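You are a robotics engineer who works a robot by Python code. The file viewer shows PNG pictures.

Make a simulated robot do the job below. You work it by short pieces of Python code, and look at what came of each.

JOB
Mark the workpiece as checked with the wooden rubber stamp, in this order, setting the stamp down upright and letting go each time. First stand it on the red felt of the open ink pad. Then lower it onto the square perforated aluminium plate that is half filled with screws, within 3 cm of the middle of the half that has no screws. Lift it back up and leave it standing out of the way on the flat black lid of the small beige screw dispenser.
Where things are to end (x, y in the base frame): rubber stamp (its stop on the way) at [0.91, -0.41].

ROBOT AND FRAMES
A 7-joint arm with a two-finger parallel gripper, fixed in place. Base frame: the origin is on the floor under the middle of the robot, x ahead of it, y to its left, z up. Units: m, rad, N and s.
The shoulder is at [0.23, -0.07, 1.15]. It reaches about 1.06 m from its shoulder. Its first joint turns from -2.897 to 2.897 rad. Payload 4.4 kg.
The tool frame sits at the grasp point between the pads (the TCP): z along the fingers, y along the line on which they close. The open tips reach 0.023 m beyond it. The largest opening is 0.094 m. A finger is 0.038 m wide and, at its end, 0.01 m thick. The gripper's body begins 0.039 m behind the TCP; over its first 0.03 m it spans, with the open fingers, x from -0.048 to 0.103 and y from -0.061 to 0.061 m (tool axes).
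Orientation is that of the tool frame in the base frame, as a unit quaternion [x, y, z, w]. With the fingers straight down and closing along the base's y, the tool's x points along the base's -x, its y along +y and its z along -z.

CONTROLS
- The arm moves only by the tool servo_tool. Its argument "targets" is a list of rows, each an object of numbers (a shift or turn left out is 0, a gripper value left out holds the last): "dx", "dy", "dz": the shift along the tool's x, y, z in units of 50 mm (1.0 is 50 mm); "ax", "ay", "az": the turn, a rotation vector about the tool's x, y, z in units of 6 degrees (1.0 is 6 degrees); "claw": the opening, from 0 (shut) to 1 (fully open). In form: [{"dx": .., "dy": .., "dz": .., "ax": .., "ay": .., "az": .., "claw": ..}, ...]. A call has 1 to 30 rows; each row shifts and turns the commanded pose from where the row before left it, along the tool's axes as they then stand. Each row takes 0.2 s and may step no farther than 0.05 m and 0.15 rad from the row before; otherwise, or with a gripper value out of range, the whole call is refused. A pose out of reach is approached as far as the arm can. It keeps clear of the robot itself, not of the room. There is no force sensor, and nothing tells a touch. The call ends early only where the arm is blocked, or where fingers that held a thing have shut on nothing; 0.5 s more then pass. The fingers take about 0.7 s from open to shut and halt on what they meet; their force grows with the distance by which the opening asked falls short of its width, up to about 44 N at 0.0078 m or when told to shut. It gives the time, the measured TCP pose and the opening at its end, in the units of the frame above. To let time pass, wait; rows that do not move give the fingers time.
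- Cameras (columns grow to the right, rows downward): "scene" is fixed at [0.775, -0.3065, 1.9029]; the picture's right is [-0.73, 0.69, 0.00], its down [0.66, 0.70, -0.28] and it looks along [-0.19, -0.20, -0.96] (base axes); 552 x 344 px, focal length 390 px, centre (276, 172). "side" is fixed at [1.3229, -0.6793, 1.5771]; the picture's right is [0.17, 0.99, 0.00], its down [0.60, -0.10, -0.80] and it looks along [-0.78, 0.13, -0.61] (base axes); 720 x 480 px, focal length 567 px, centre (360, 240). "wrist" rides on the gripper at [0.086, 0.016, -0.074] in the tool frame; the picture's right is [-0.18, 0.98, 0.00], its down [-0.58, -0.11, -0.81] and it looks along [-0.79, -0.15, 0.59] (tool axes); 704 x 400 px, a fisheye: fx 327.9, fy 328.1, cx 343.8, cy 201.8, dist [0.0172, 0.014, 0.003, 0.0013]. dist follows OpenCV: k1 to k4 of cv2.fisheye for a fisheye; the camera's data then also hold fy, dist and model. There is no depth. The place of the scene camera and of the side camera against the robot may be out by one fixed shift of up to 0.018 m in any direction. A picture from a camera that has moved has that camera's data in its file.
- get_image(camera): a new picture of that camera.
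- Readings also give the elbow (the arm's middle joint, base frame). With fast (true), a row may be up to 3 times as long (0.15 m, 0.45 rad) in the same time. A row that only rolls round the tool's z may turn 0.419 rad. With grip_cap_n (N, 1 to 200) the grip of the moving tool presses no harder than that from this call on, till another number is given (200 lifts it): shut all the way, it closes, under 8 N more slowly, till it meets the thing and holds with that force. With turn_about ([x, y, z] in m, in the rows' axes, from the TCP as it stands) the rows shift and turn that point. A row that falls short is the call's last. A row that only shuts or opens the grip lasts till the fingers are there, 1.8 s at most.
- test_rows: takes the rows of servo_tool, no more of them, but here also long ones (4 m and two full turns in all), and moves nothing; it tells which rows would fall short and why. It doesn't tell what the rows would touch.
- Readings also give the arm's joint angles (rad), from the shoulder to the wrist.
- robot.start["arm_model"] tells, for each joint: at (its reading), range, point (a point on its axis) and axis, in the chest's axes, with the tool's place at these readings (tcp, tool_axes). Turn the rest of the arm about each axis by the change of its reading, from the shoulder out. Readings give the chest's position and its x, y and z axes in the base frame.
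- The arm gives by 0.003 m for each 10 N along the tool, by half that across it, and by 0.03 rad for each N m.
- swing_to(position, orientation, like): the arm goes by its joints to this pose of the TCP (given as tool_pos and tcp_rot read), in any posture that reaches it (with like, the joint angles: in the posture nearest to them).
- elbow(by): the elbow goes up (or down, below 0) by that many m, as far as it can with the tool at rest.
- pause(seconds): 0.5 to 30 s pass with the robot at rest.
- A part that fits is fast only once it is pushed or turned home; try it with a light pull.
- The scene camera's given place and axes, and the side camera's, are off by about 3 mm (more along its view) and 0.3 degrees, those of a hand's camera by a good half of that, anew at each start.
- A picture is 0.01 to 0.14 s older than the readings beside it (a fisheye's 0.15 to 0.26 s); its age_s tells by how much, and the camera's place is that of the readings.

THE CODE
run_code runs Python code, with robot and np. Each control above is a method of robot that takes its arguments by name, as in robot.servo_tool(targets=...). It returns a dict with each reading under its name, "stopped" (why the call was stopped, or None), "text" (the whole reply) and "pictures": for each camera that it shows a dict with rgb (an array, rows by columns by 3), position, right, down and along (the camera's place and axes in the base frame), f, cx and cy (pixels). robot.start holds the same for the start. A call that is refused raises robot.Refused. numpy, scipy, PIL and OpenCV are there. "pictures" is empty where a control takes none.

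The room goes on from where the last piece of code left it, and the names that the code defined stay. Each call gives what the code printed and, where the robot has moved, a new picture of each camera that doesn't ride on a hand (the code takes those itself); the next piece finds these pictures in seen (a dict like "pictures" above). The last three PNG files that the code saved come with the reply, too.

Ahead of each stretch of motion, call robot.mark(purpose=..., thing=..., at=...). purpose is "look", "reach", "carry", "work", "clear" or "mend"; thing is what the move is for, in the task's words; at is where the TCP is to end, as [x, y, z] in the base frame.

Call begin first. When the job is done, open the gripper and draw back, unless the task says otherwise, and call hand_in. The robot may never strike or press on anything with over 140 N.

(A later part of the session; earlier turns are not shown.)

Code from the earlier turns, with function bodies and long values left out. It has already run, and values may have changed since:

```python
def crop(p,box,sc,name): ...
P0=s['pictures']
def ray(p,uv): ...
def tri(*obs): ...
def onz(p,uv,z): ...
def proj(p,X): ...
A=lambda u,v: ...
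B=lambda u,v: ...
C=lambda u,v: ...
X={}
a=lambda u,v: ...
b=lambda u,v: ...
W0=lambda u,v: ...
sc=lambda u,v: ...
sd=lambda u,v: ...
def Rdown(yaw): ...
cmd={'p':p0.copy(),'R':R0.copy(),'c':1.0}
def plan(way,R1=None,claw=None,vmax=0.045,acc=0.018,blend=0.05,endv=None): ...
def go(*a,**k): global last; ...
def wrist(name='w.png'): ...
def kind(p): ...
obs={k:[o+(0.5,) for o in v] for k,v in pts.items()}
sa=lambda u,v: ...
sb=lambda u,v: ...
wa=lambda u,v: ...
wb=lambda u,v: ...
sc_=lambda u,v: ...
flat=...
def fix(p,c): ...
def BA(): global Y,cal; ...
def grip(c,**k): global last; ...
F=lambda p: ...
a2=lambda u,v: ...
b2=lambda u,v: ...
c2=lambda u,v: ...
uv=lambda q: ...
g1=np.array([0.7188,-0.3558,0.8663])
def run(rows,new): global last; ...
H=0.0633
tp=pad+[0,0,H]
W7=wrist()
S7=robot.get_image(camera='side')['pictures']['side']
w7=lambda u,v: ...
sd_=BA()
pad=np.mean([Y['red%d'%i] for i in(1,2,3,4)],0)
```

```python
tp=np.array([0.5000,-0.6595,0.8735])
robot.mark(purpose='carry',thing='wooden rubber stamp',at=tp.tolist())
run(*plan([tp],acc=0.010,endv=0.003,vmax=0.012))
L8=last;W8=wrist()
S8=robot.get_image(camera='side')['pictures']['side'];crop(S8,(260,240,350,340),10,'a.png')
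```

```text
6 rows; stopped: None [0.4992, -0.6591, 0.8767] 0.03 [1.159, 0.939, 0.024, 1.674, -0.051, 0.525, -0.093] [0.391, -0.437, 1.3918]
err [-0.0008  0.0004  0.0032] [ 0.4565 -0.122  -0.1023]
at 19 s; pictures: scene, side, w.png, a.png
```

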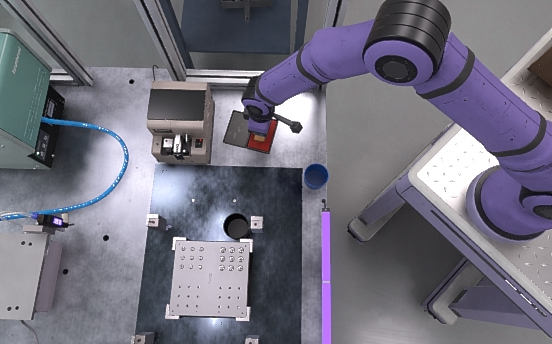

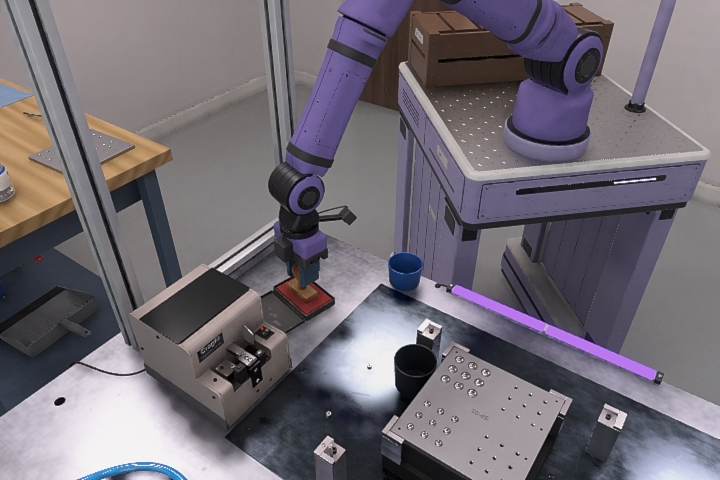

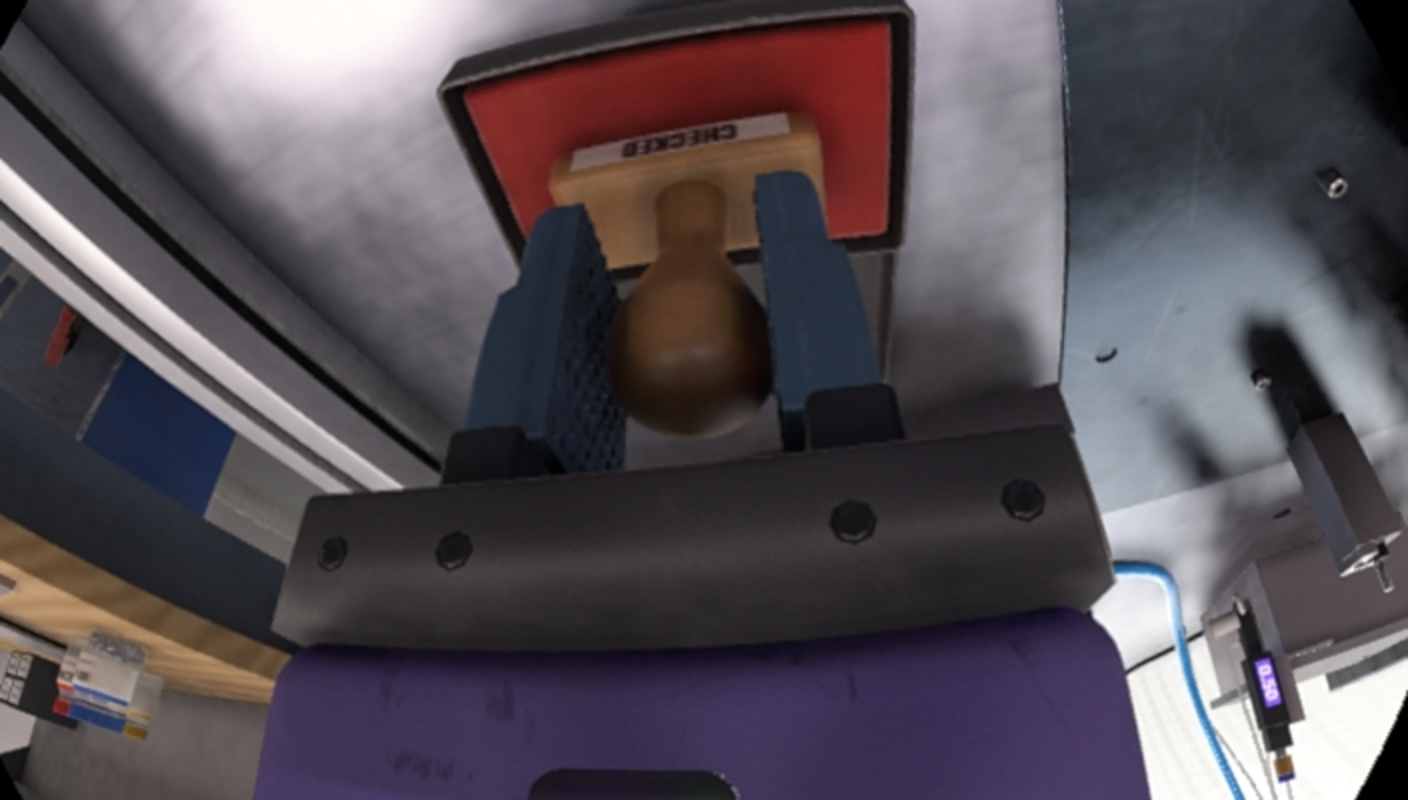

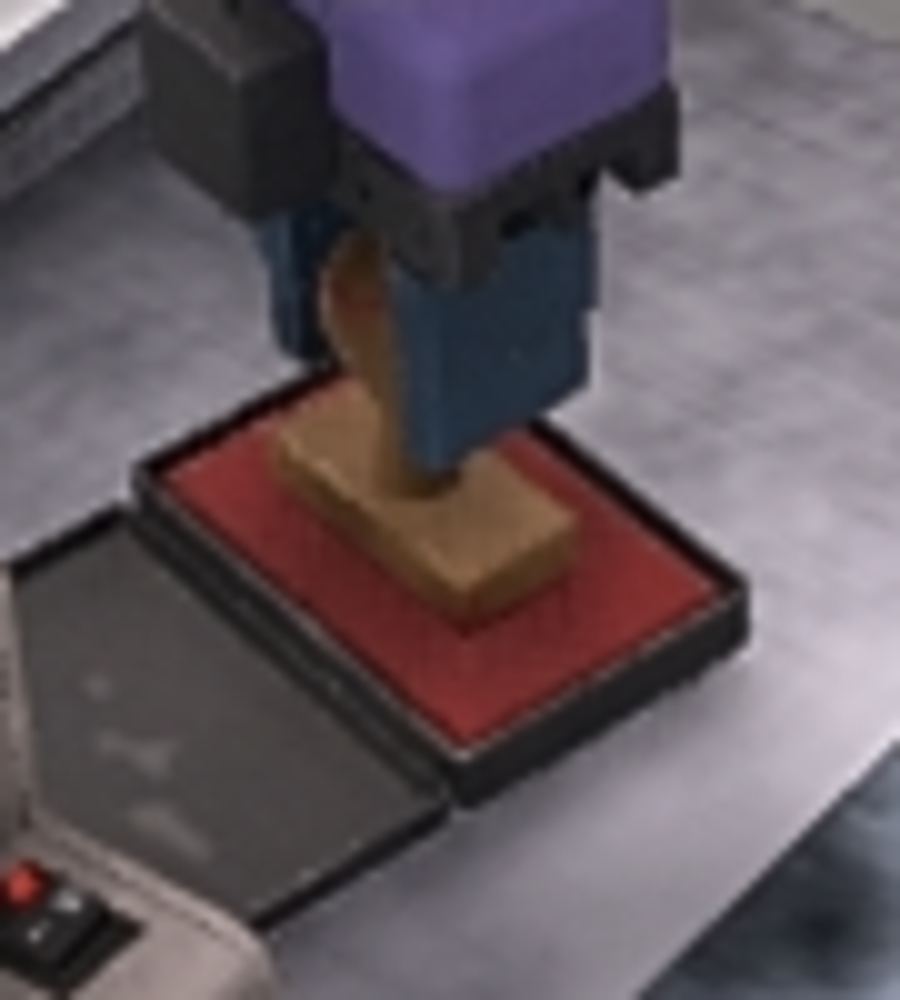

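```python
def letgo(up=0.002,c=0.7,hold=4):
    new=dict(p=cmd['p']+[0,0,up],R=cmd['R'],c=c)
    robot.mark(purpose='clear',thing='wooden rubber stamp',at=new['p'].tolist())
    return run([{'dz':-up/0.05,'claw':c}]+[{'claw':c}]*hold,new)
letgo()
W9=wrist()
S9=robot.get_image(camera='side')['pictures']['side'];crop(S9,(260,240,350,340),10,'a.png')
print(last['t'])
```

```text
5 rows; stopped: None [0.4979, -0.6595, 0.8762] 0.0658 [1.168, 0.941, 0.031, 1.674, -0.047, 0.527, -0.099] [0.3896, -0.4382, 1.3906]
err [-0.0021  0.      0.0007] [-0.1002  0.0555 -0.258 ]
20.5
at 20 s; pictures: scene, side, w.png, a.png
```

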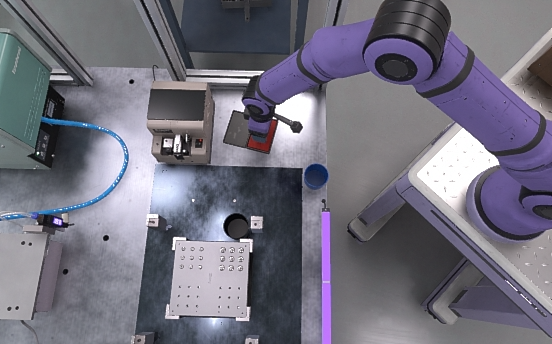

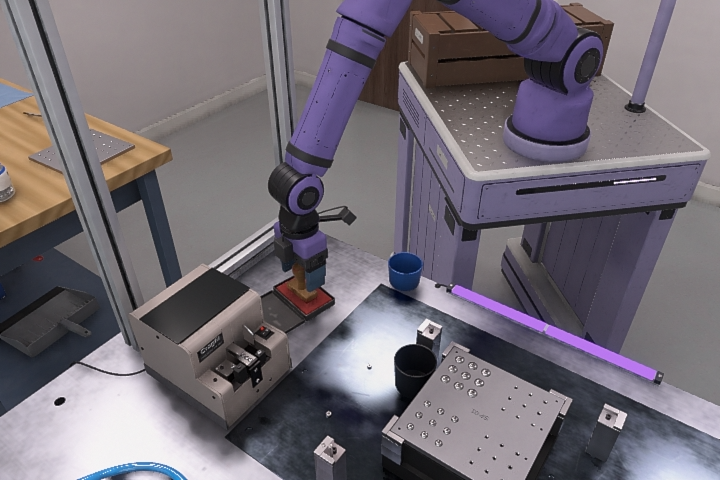

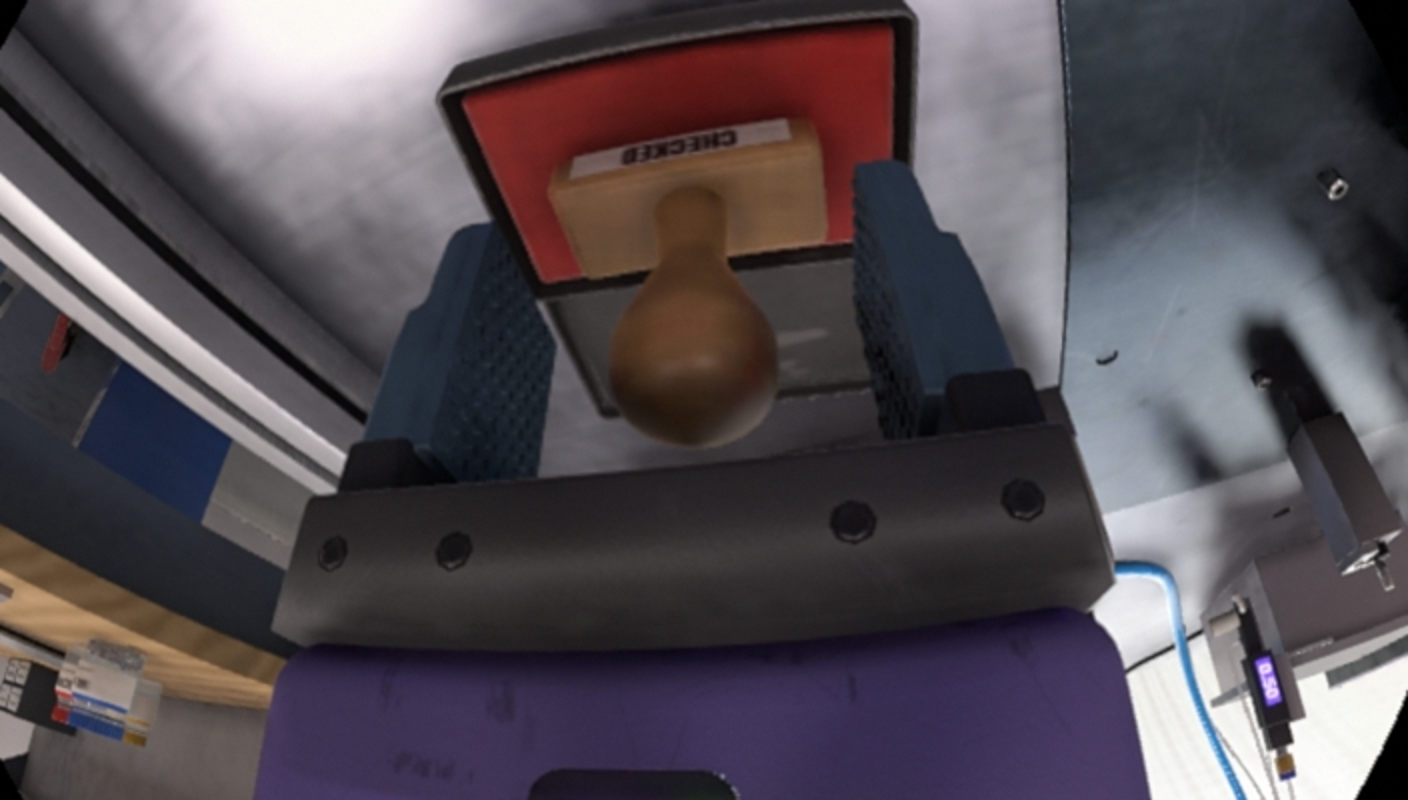

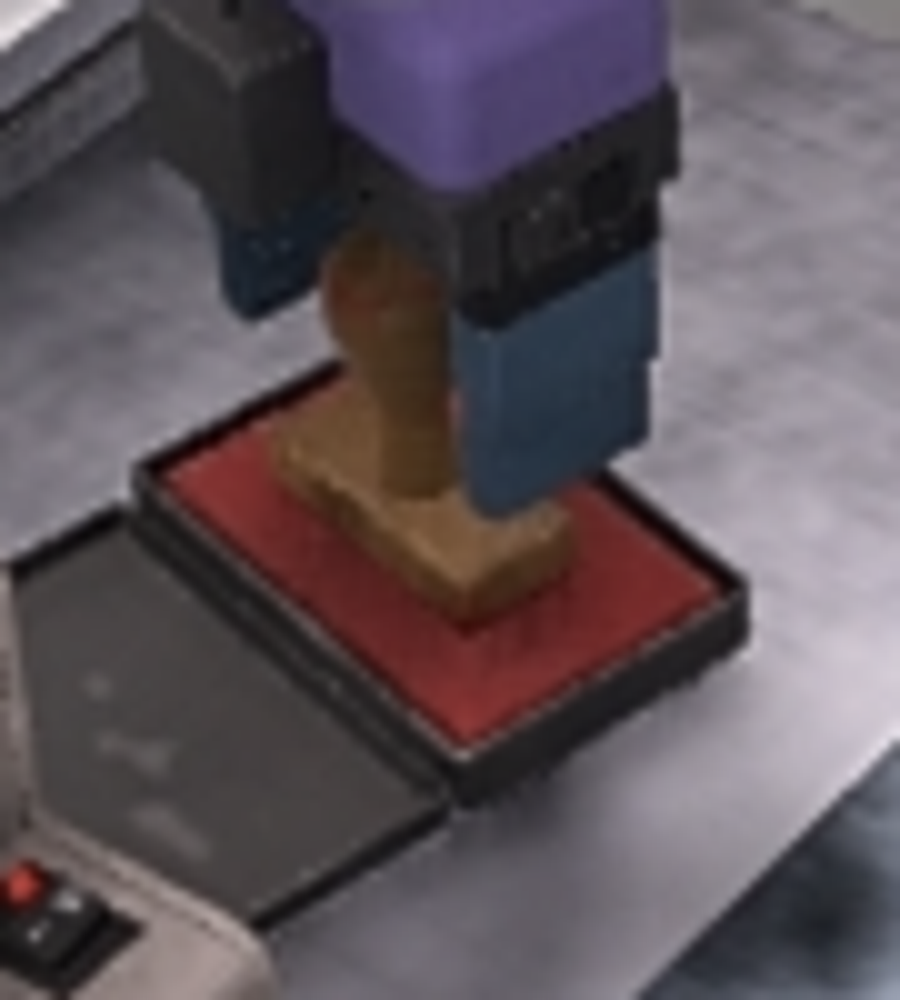

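```python
robot.pause(seconds=1.0)
robot.mark(purpose='reach',thing='wooden rubber stamp',at=cmd['p'].tolist())
L10=grip(0);W10=wrist('b.png')
if 0.027<L10['gripper_width']<0.033:
    H=L10['tool_pos'][2]-0.8135
    tq=np.array([0.9070,-0.4105,0.892+H]);print(H,tq)
    robot.mark(purpose='carry',thing='wooden rubber stamp',at=tq.tolist())
    run(*plan([np.r_[cmd['p'][:2],1.02],np.r_[tq[:2],1.04],tq+[0,0,0.025]],Rdown(45),blend=0.07,acc=0.014))
    L11=last;W11=wrist()
    for k in flat['plate']:print(k,proj(F(W11),Y[k])*2)
    S11=robot.get_image(camera='side')['pictures']['side'];crop(S11,(440,330,600,480),6,'a.png')
```

```text
None [0.4984, -0.6583, 0.876] [0.483, 0.876, 0.001, 0.0] 0.03
0.0625 [ 0.907  -0.4105  0.9545]
18 rows; stopped: None [0.9043, -0.4095, 0.9787] 0.0298 [0.52, 0.956, 0.089, 1.295, -0.091, 0.894, 0.372] [0.5861, -0.2691, 1.3817]
err [-0.0027  0.001  -0.0008] [-0.1059  0.0439 -0.0776]
pl_h1 [[170.2273 -14.3459]]
pl_h2 [[421.5356 366.6629]]
pl_h3 [[ 770.8878 -225.314 ]]
h [[ 523.925  -127.9003]]
h2 [[ 719.364 -171.313]]
h3 [[578.2262  43.689 ]]
h4 [[750.9898  10.3447]]
h5 [[628.5443 205.6382]]
h6 [[661.3306 308.408 ]]
h7 [[773.8324 182.4961]]
at 27 s; pictures: scene, side, b.png, w.png, a.png
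```

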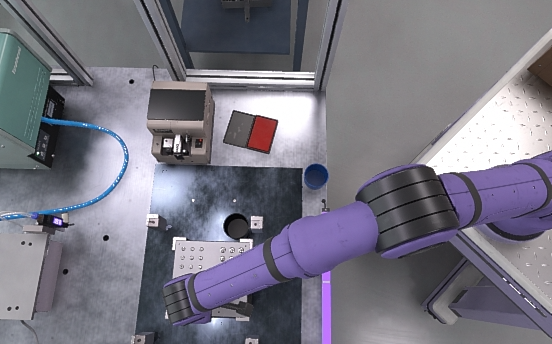

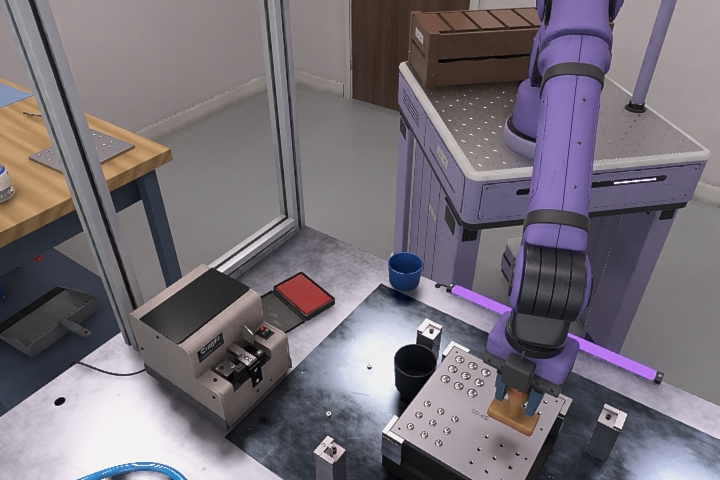

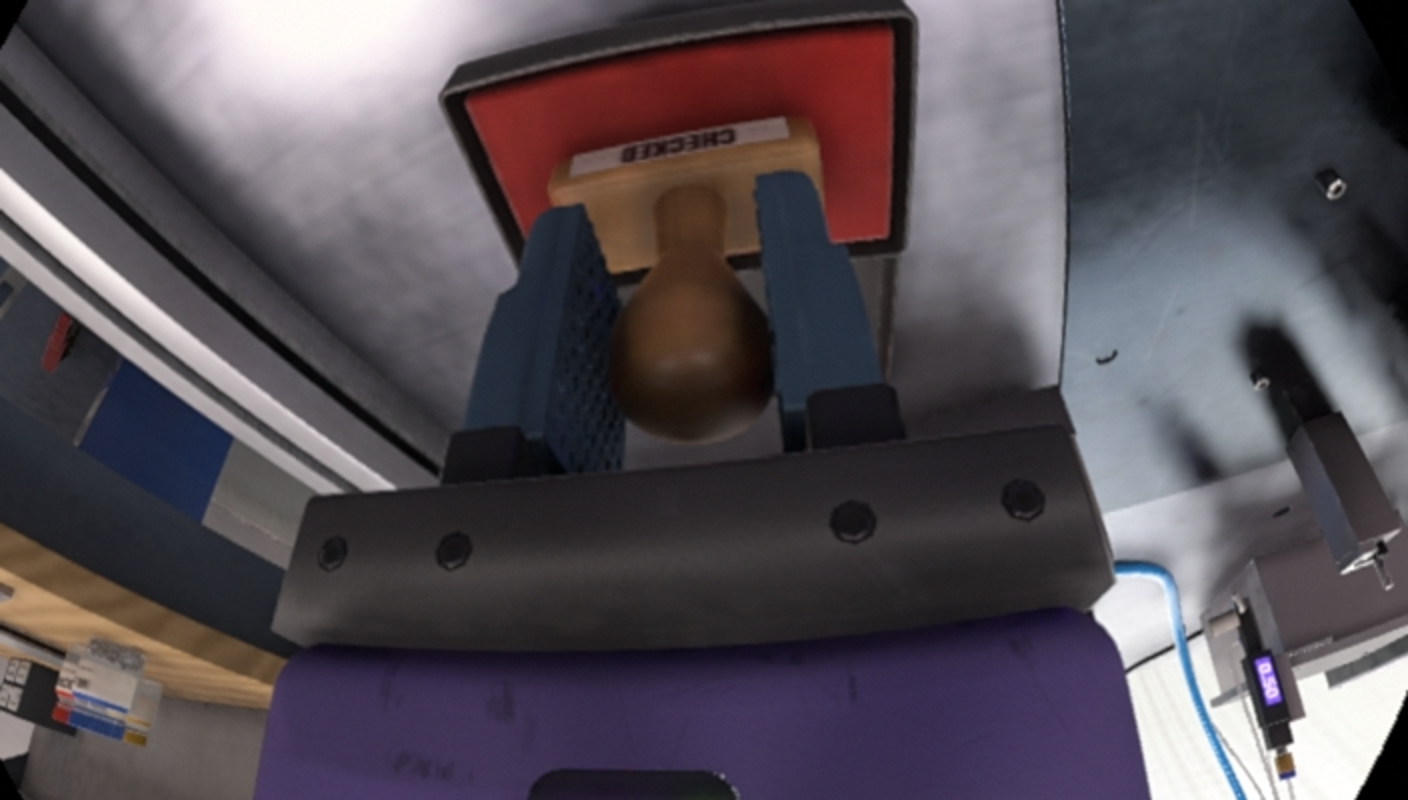

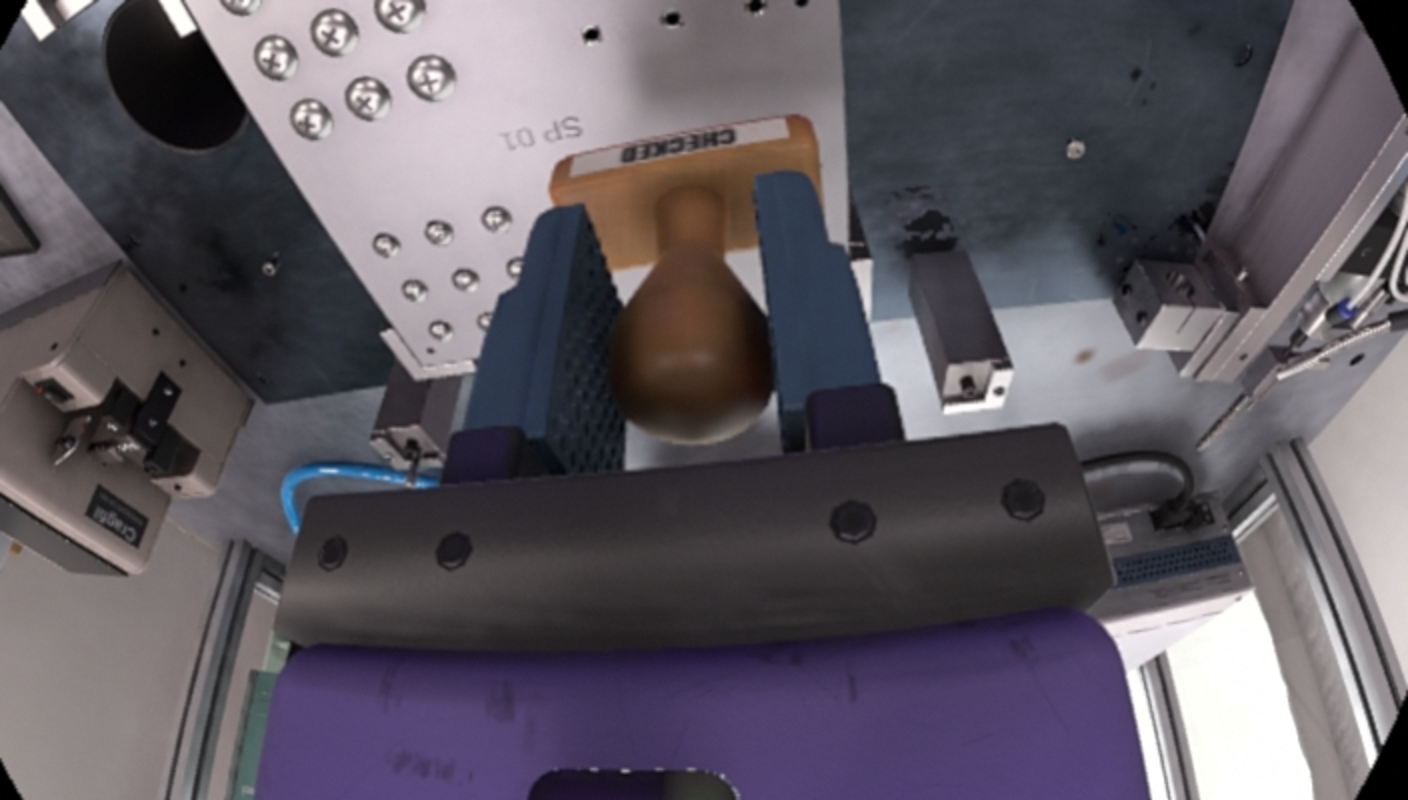

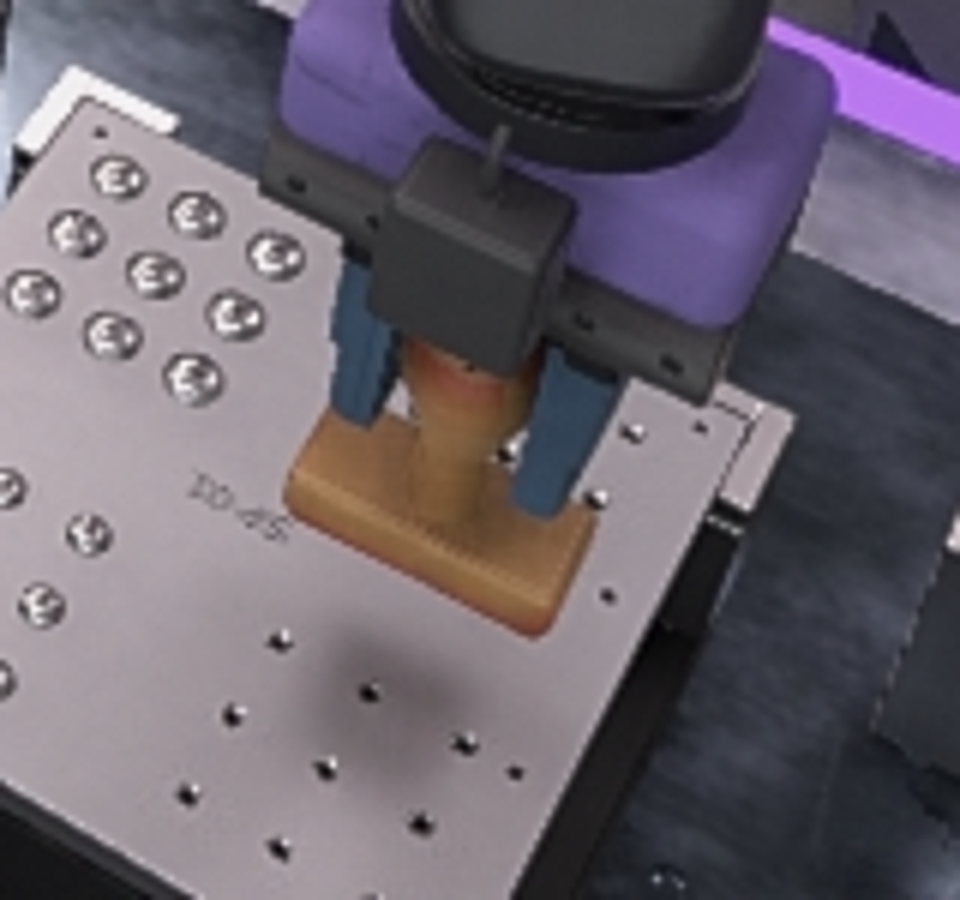

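```python
w11=lambda u,v:(W11,(u/2,v/2),0.8)
obs['h3'].append(w11(591,35));obs['h4'].append(w11(757,5));obs['pl_h2'].append(w11(430,351));obs['scr2'].append(w11(269,270));obs['mat2'].append(w11(268,404))
sd_=BA()
for k in ['knob','st1','red1','mat1','mat2','lid1','lid2','lid3','lid4','h3','h4','pl_h2']:print(k,Y[k],sd_[k])
print('half',(Y['h2']+Y['h6'])/2, np.linalg.norm(Y['h']-Y['h2']),np.linalg.norm(Y['h5']-Y['h7']))
for z in(0.886,0.889,0.892):
    q2=onz(F(W11),(295.5,17.5),z);q4=onz(F(W11),(378.5,2.5),z);q5=onz(F(W11),(215,175.5),z);print(z,q2,q4,q5,np.linalg.norm(q2-q4),np.linalg.norm(q5-q4))
print(np.linalg.norm(X['h4']-X['pl_h2']))
```

```text
res pl_h2 wrist [-1.0097  2.1478]
  res red1 wrist [ 0.9408 -1.8091]
  res red2 wrist [0.2279 1.9382]
  res red2 wrist [ 1.7653 -1.1391]
  res red4 wrist [ 0.505 -2.117]
  res mat2 wrist [-1.5421  2.3741]
  res scr2 wrist [-1.2052  1.2636]
  tip [ 0.3084 -0.3609]
  tip [0.0526 0.2599]
  tip [-0.1606 -0.9826]
  tip [0.3614 0.103 ]
  tip [0.0746 0.1322]
  tip [0.0807 0.0731]
[-0.0015  0.0067  0.0195 -0.0002 -0.0011 -0.0008  0.0075  0.0035 -0.0044
  0.0007  0.001   0.0008  0.0077 -0.0027 -0.0005 -0.0013  0.0005 -0.0006
 -0.0011  0.003   0.0014 -0.0117  0.001 ] 60.091927158242285
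knob [ 0.7234 -0.2953  0.8648] [0.0009 0.001  0.0015]
st1 [ 0.7121 -0.3275  0.8195] [0.0009 0.001  0.0013]
red1 [ 0.4728 -0.7121  0.8134] [0.0012 0.001  0.0012]
mat1 [ 0.4842 -0.5034  0.8018] [0.0013 0.001  0.0015]
mat2 [ 0.789  -0.8046  0.8015] [0.0012 0.0012 0.0016]
lid1 [ 0.6653 -0.914   0.9479] [0.0014 0.0012 0.0017]
lid2 [ 0.5601 -0.8105  0.9479] [0.0015 0.0011 0.0016]
lid3 [ 0.6225 -0.7487  0.9478] [0.0014 0.001  0.0016]
lid4 [ 0.7269 -0.8515  0.9479] [0.0013 0.0012 0.0017]
h3 [ 0.8699 -0.4062  0.8877] [0.0008 0.001  0.0015]
h4 [ 0.9006 -0.3751  0.8877] [0.0008 0.0009 0.0015]
pl_h2 [ 0.8758 -0.5569  0.8873] [0.0009 0.0011 0.0015]
half [ 0.9038 -0.41    0.8876] 0.04397741997294454 0.04415576775335095
0.886 [ 0.8705 -0.4066  0.886 ] [ 0.9012 -0.3755  0.886 ] [ 0.8759 -0.5554  0.886 ] 0.04371271497697159 0.1816791902578864
0.889 [ 0.8702 -0.4054  0.889 ] [ 0.9004 -0.3749  0.889 ] [ 0.8755 -0.5516  0.889 ] 0.04293533735552466 0.1784482461981663
0.892 [ 0.8699 -0.4042  0.892 ] [ 0.8995 -0.3742  0.892 ] [ 0.8751 -0.5477  0.892 ] 0.04215795973407774 0.17521730213844625
0.18445554389882451
at 27 s; pictures: none, as the robot has not moved
```

```python
tq=np.array([0.9075,-0.4105,0.9505])
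robot.mark(purpose='carry',thing='wooden rubber stamp',at=tq.tolist())
run(*plan([tq],acc=0.010,endv=0.003,vmax=0.012))
L12=last;W12=wrist()
S12=robot.get_image(camera='side')['pictures']['side'];crop(S12,(440,330,600,480),6,'a.png')
```

```text
5 rows; stopped: None [0.9056, -0.4098, 0.9526] 0.0298 [0.515, 0.995, 0.084, 1.288, -0.091, 0.862, 0.374] [0.5924, -0.273, 1.3704]
err [-0.0019  0.0007  0.0021] [-0.1059  0.0439 -0.0776]
at 29 s; pictures: scene, side, w.png, a.png
```

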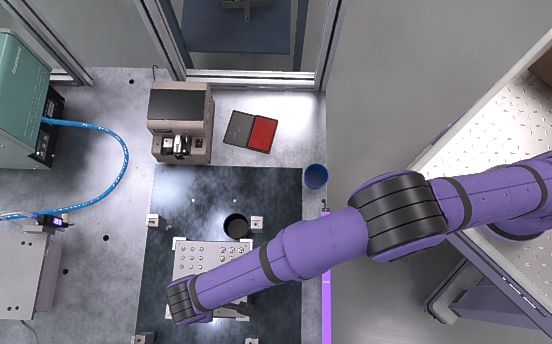

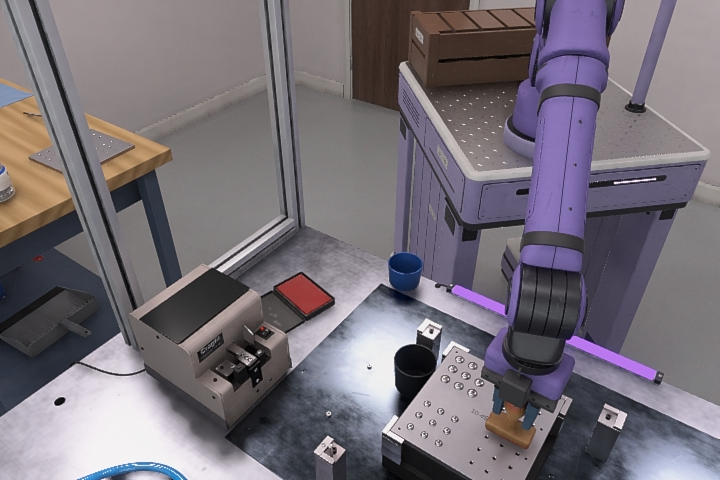

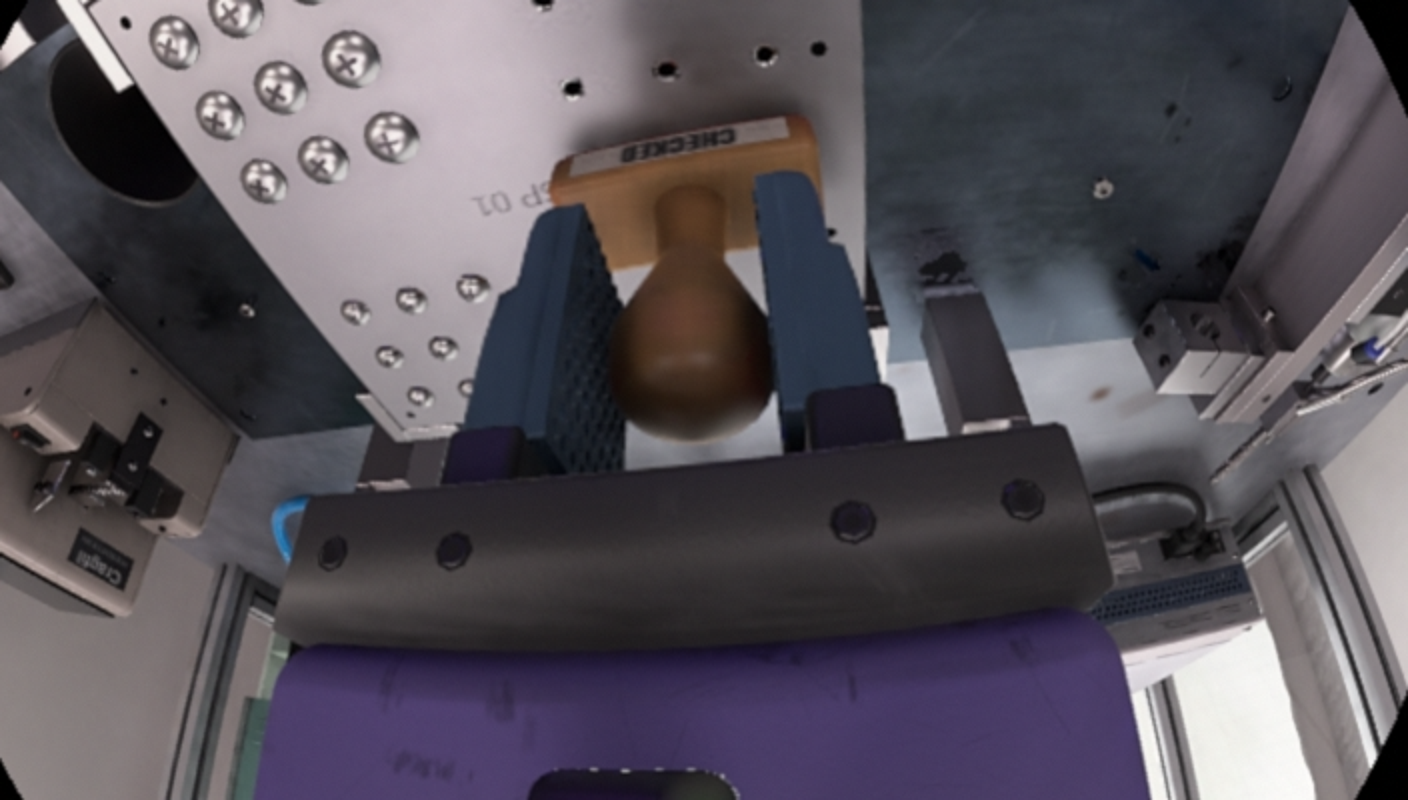

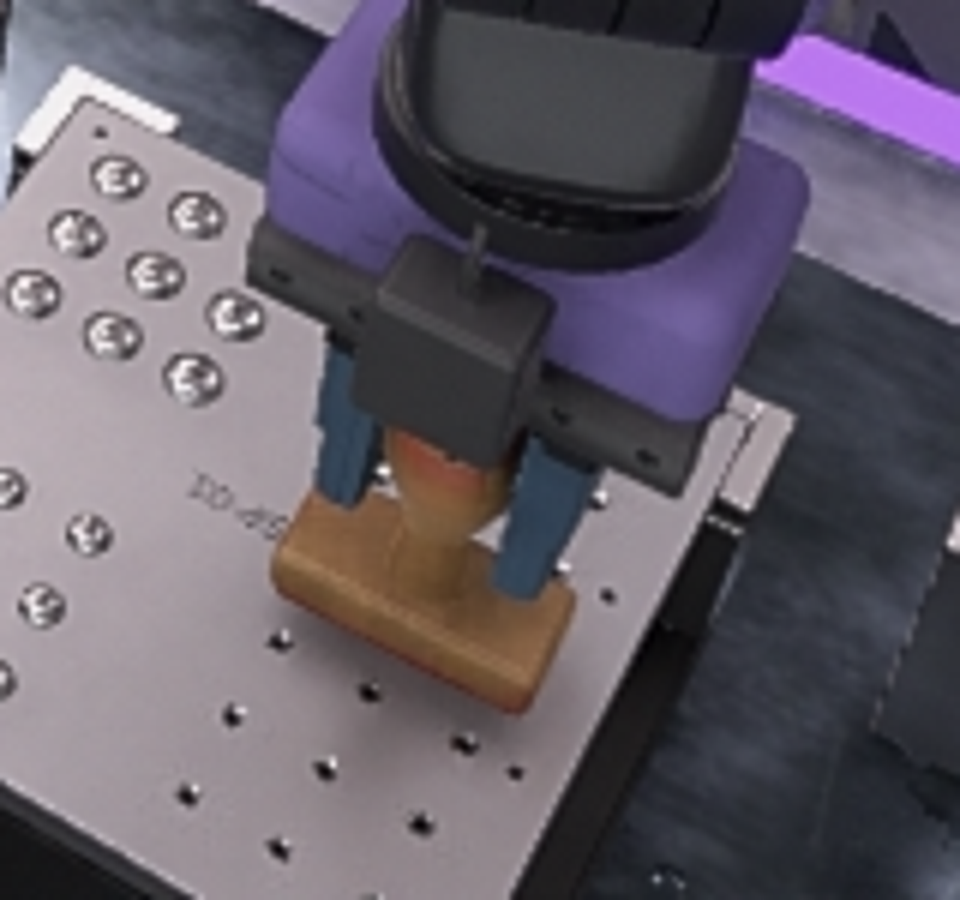

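```python
for z in(0.884,0.886,0.889,0.892):
    q2=onz(F(W12),(573/2,89/2),z);q4=onz(F(W12),(765/2,55/2),z);q5=onz(F(W12),(410/2,414/2),z);q1=onz(F(W12),(63,11),z);print(z,q2,q4,np.linalg.norm(q2-q4),np.linalg.norm(q5-q4),np.linalg.norm(q5-q1))
print(np.linalg.norm(Y['h4']-Y['pl_h2']),np.linalg.norm(Y['pl_h1']-Y['pl_h2']))
s12=lambda u,v:(F(S12),(440+u/6,330+v/6)); w12=lambda u,v:(F(W12),(u/2,v/2))
print('small hole',tri(s12(608,596),w12(819,48)),tri(s12(515,772),w12(831,232)))
print('h3',tri((F(P0['side']),B(573,516)[1]),w12(573,89)),'h4',tri((F(P0['side']),B(693,579)[1]),w12(765,55)))
print('stamp top corners',tri(s12(579,595),w12(818,140)),tri(s12(316,486),w12(549,192)))
r=robot.get_image(camera='side');print(r['text']);crop(r['pictures']['side'],(475,400,550,465),14,'a.png')
crop(W12,(260,40,430,140),7,'b.png')
```

```text
0.884 [ 0.8724 -0.4111  0.884 ] [ 0.9045 -0.3788  0.884 ] 0.045489660483731376 0.19074940723455405 0.1734711329343532
0.886 [ 0.8722 -0.4101  0.886 ] [ 0.9038 -0.3783  0.886 ] 0.044858274432149924 0.18810184922258782 0.17106339340580792
0.889 [ 0.8718 -0.4086  0.889 ] [ 0.9027 -0.3774  0.889 ] 0.04391119535477772 0.18413051220463836 0.16745178411298994
0.892 [ 0.8714 -0.4071  0.892 ] [ 0.9017 -0.3766  0.892 ] 0.04296411627740555 0.18015917518668903 0.16384017482017219
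0.18346505664978716 0.16717461234658704
small hole (array([ 0.9105, -0.3685,  0.8904]), [np.float64(7.225866830962277e-05), np.float64(7.225866830966057e-05)]) (array([ 0.9486, -0.4063,  0.8903]), [np.float64(0.00020618855178325174), np.float64(0.00020618855178293854)])
h3 (array([ 0.8714, -0.4077,  0.8911]), [np.float64(0.0001983747555331111), np.float64(0.0001983747555332736)]) h4 (array([ 0.9021, -0.3768,  0.8909]), [np.float64(0.00012097444076176796), np.float64(0.00012097444076178792)])
stamp top corners (array([ 0.9185, -0.3817,  0.9052]), [np.float64(0.00018130556955356204), np.float64(0.00018130556955361362)]) (array([ 0.8786, -0.4281,  0.9019]), [np.float64(0.0007435953284042165), np.float64(0.0007435953284043484)])
taken
at 29 s; pictures: a.png, b.png
```

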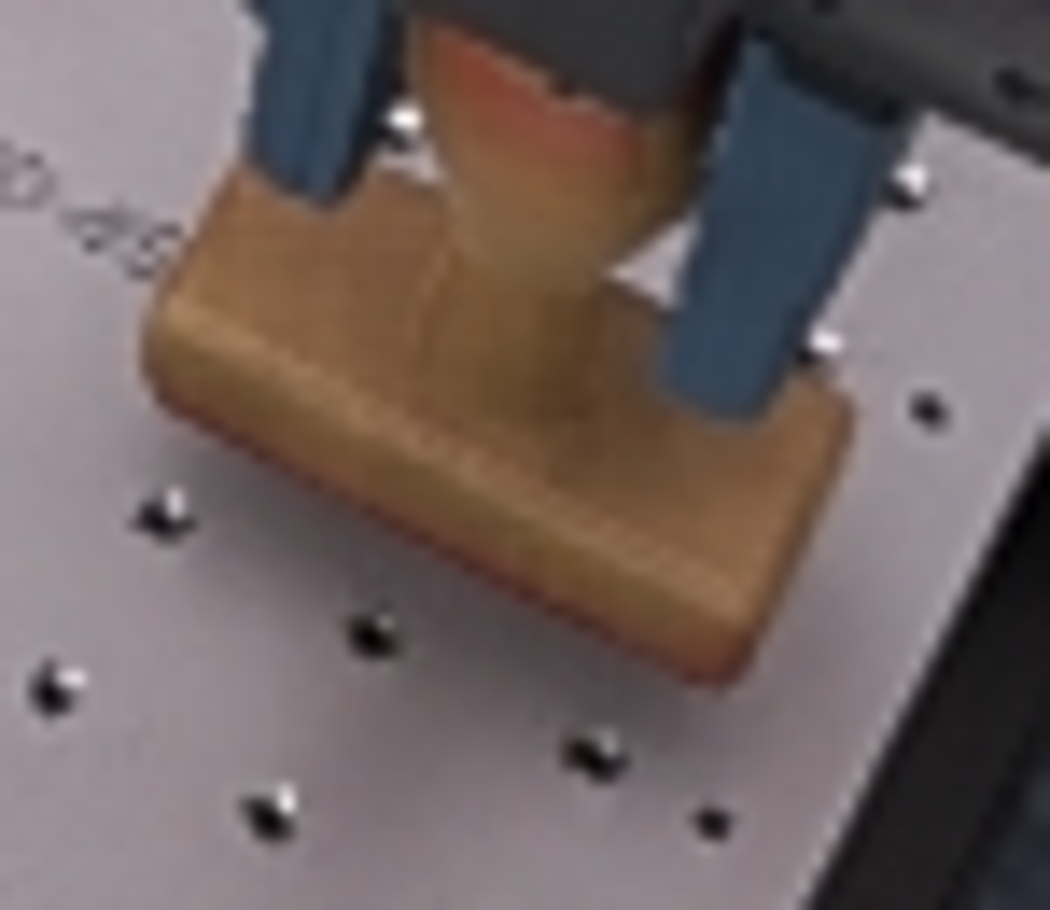

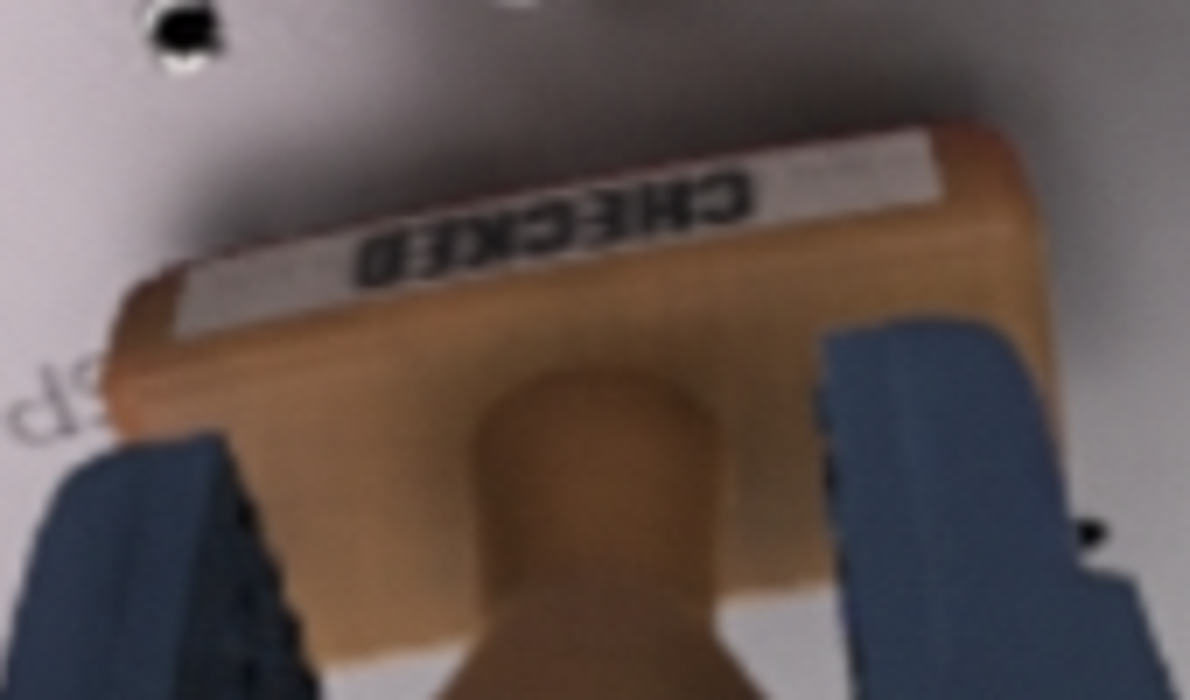

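```python
letgo(up=0.002)
W13=wrist()
S13=robot.get_image(camera='side')['pictures']['side'];crop(S13,(440,330,600,480),6,'a.png')
```

```text
5 rows; stopped: None [0.9043, -0.4114, 0.9509] 0.0659 [0.515, 0.997, 0.084, 1.286, -0.091, 0.862, 0.374] [0.589, -0.2735, 1.3679]
err [-0.0032 -0.0009 -0.0016] [-0.1679  0.1936 -0.0776]
at 30 s; pictures: scene, side, w.png, a.png
```

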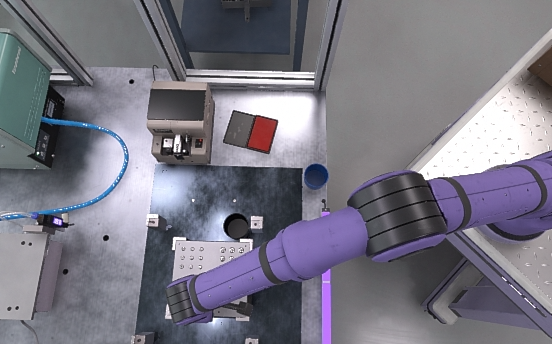

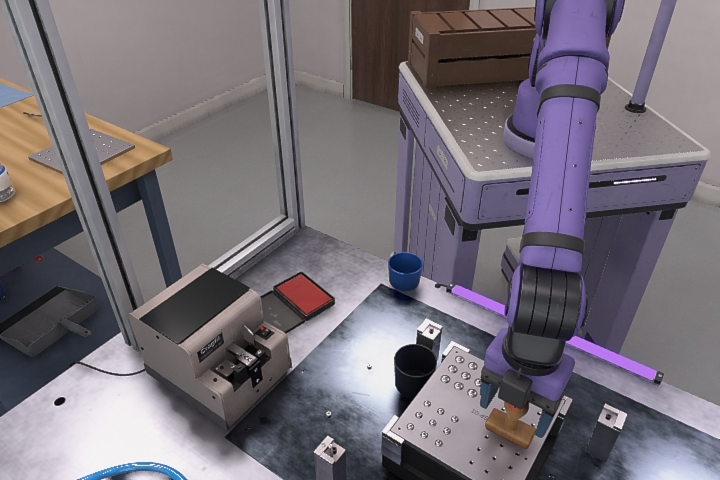

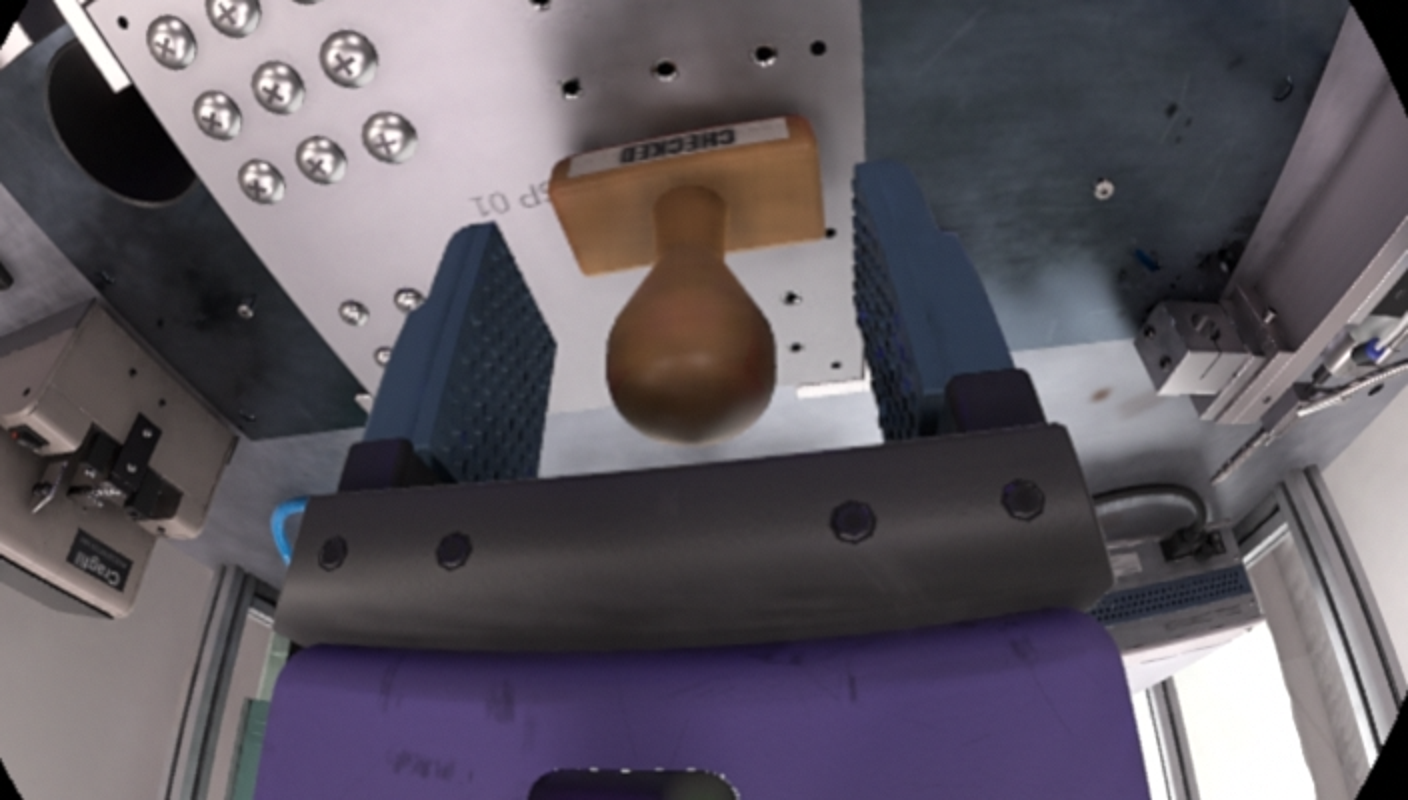

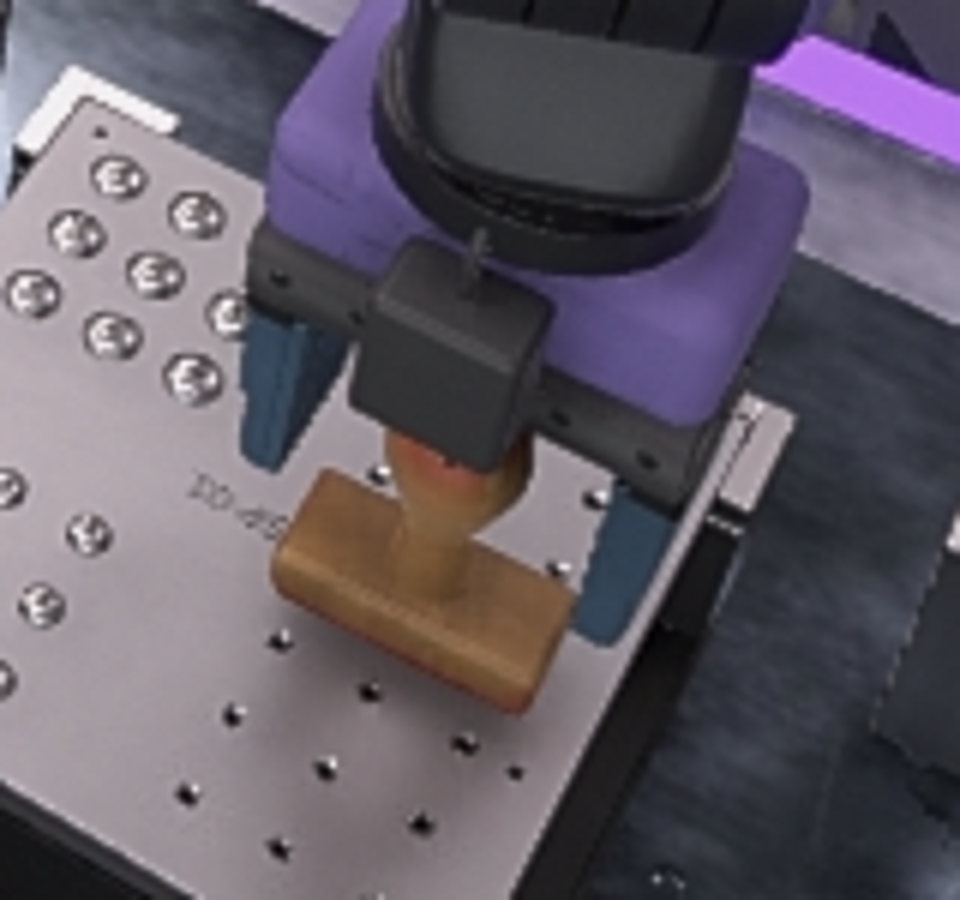

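```python
robot.pause(seconds=1.0)
robot.mark(purpose='reach',thing='wooden rubber stamp',at=cmd['p'].tolist())
L14=grip(0)
tl=np.array([0.6440,-0.8320,0.949+0.0615])
rows,new=plan([np.r_[cmd['p'][:2],1.055],np.r_[tl[:2],1.085],tl+[0,0,0.025]],Rdown(45),blend=0.06,acc=0.014)
t=robot.test_rows(targets=rows);print(t['text'])
if 0.027<L14['gripper_width']<0.033 and t['text'].startswith('every row'):
    robot.mark(purpose='carry',thing='wooden rubber stamp',at=tl.tolist())
    run(rows,new)
    L15=last
    S15=robot.get_image(camera='side')['pictures']['side'];crop(S15,(110,190,290,360),6,'a.png')
    W15=wrist()
    for k in flat['lid']:print(k,proj(F(W15),Y[k])*2)
```

```text
None [0.9055, -0.4093, 0.9525] [0.382, 0.924, 0.001, 0.0] 0.03
every row is in reach
17 rows; stopped: None [0.6428, -0.8296, 1.0368] 0.03 [1.094, 1.206, 0.072, 0.614, -0.068, 1.321, -0.269] [0.4426, -0.4701, 1.2761]
err [-0.0012  0.0024  0.0013] [-0.1497 -0.062  -0.0776]
lid1 [[605.5987 320.1586]]
lid2 [[440.9119 -95.0751]]
lid3 [[ 822.3908 -174.0979]]
lid4 [[850.054  288.1041]]
at 37 s; pictures: scene, side, a.png, w.png
```

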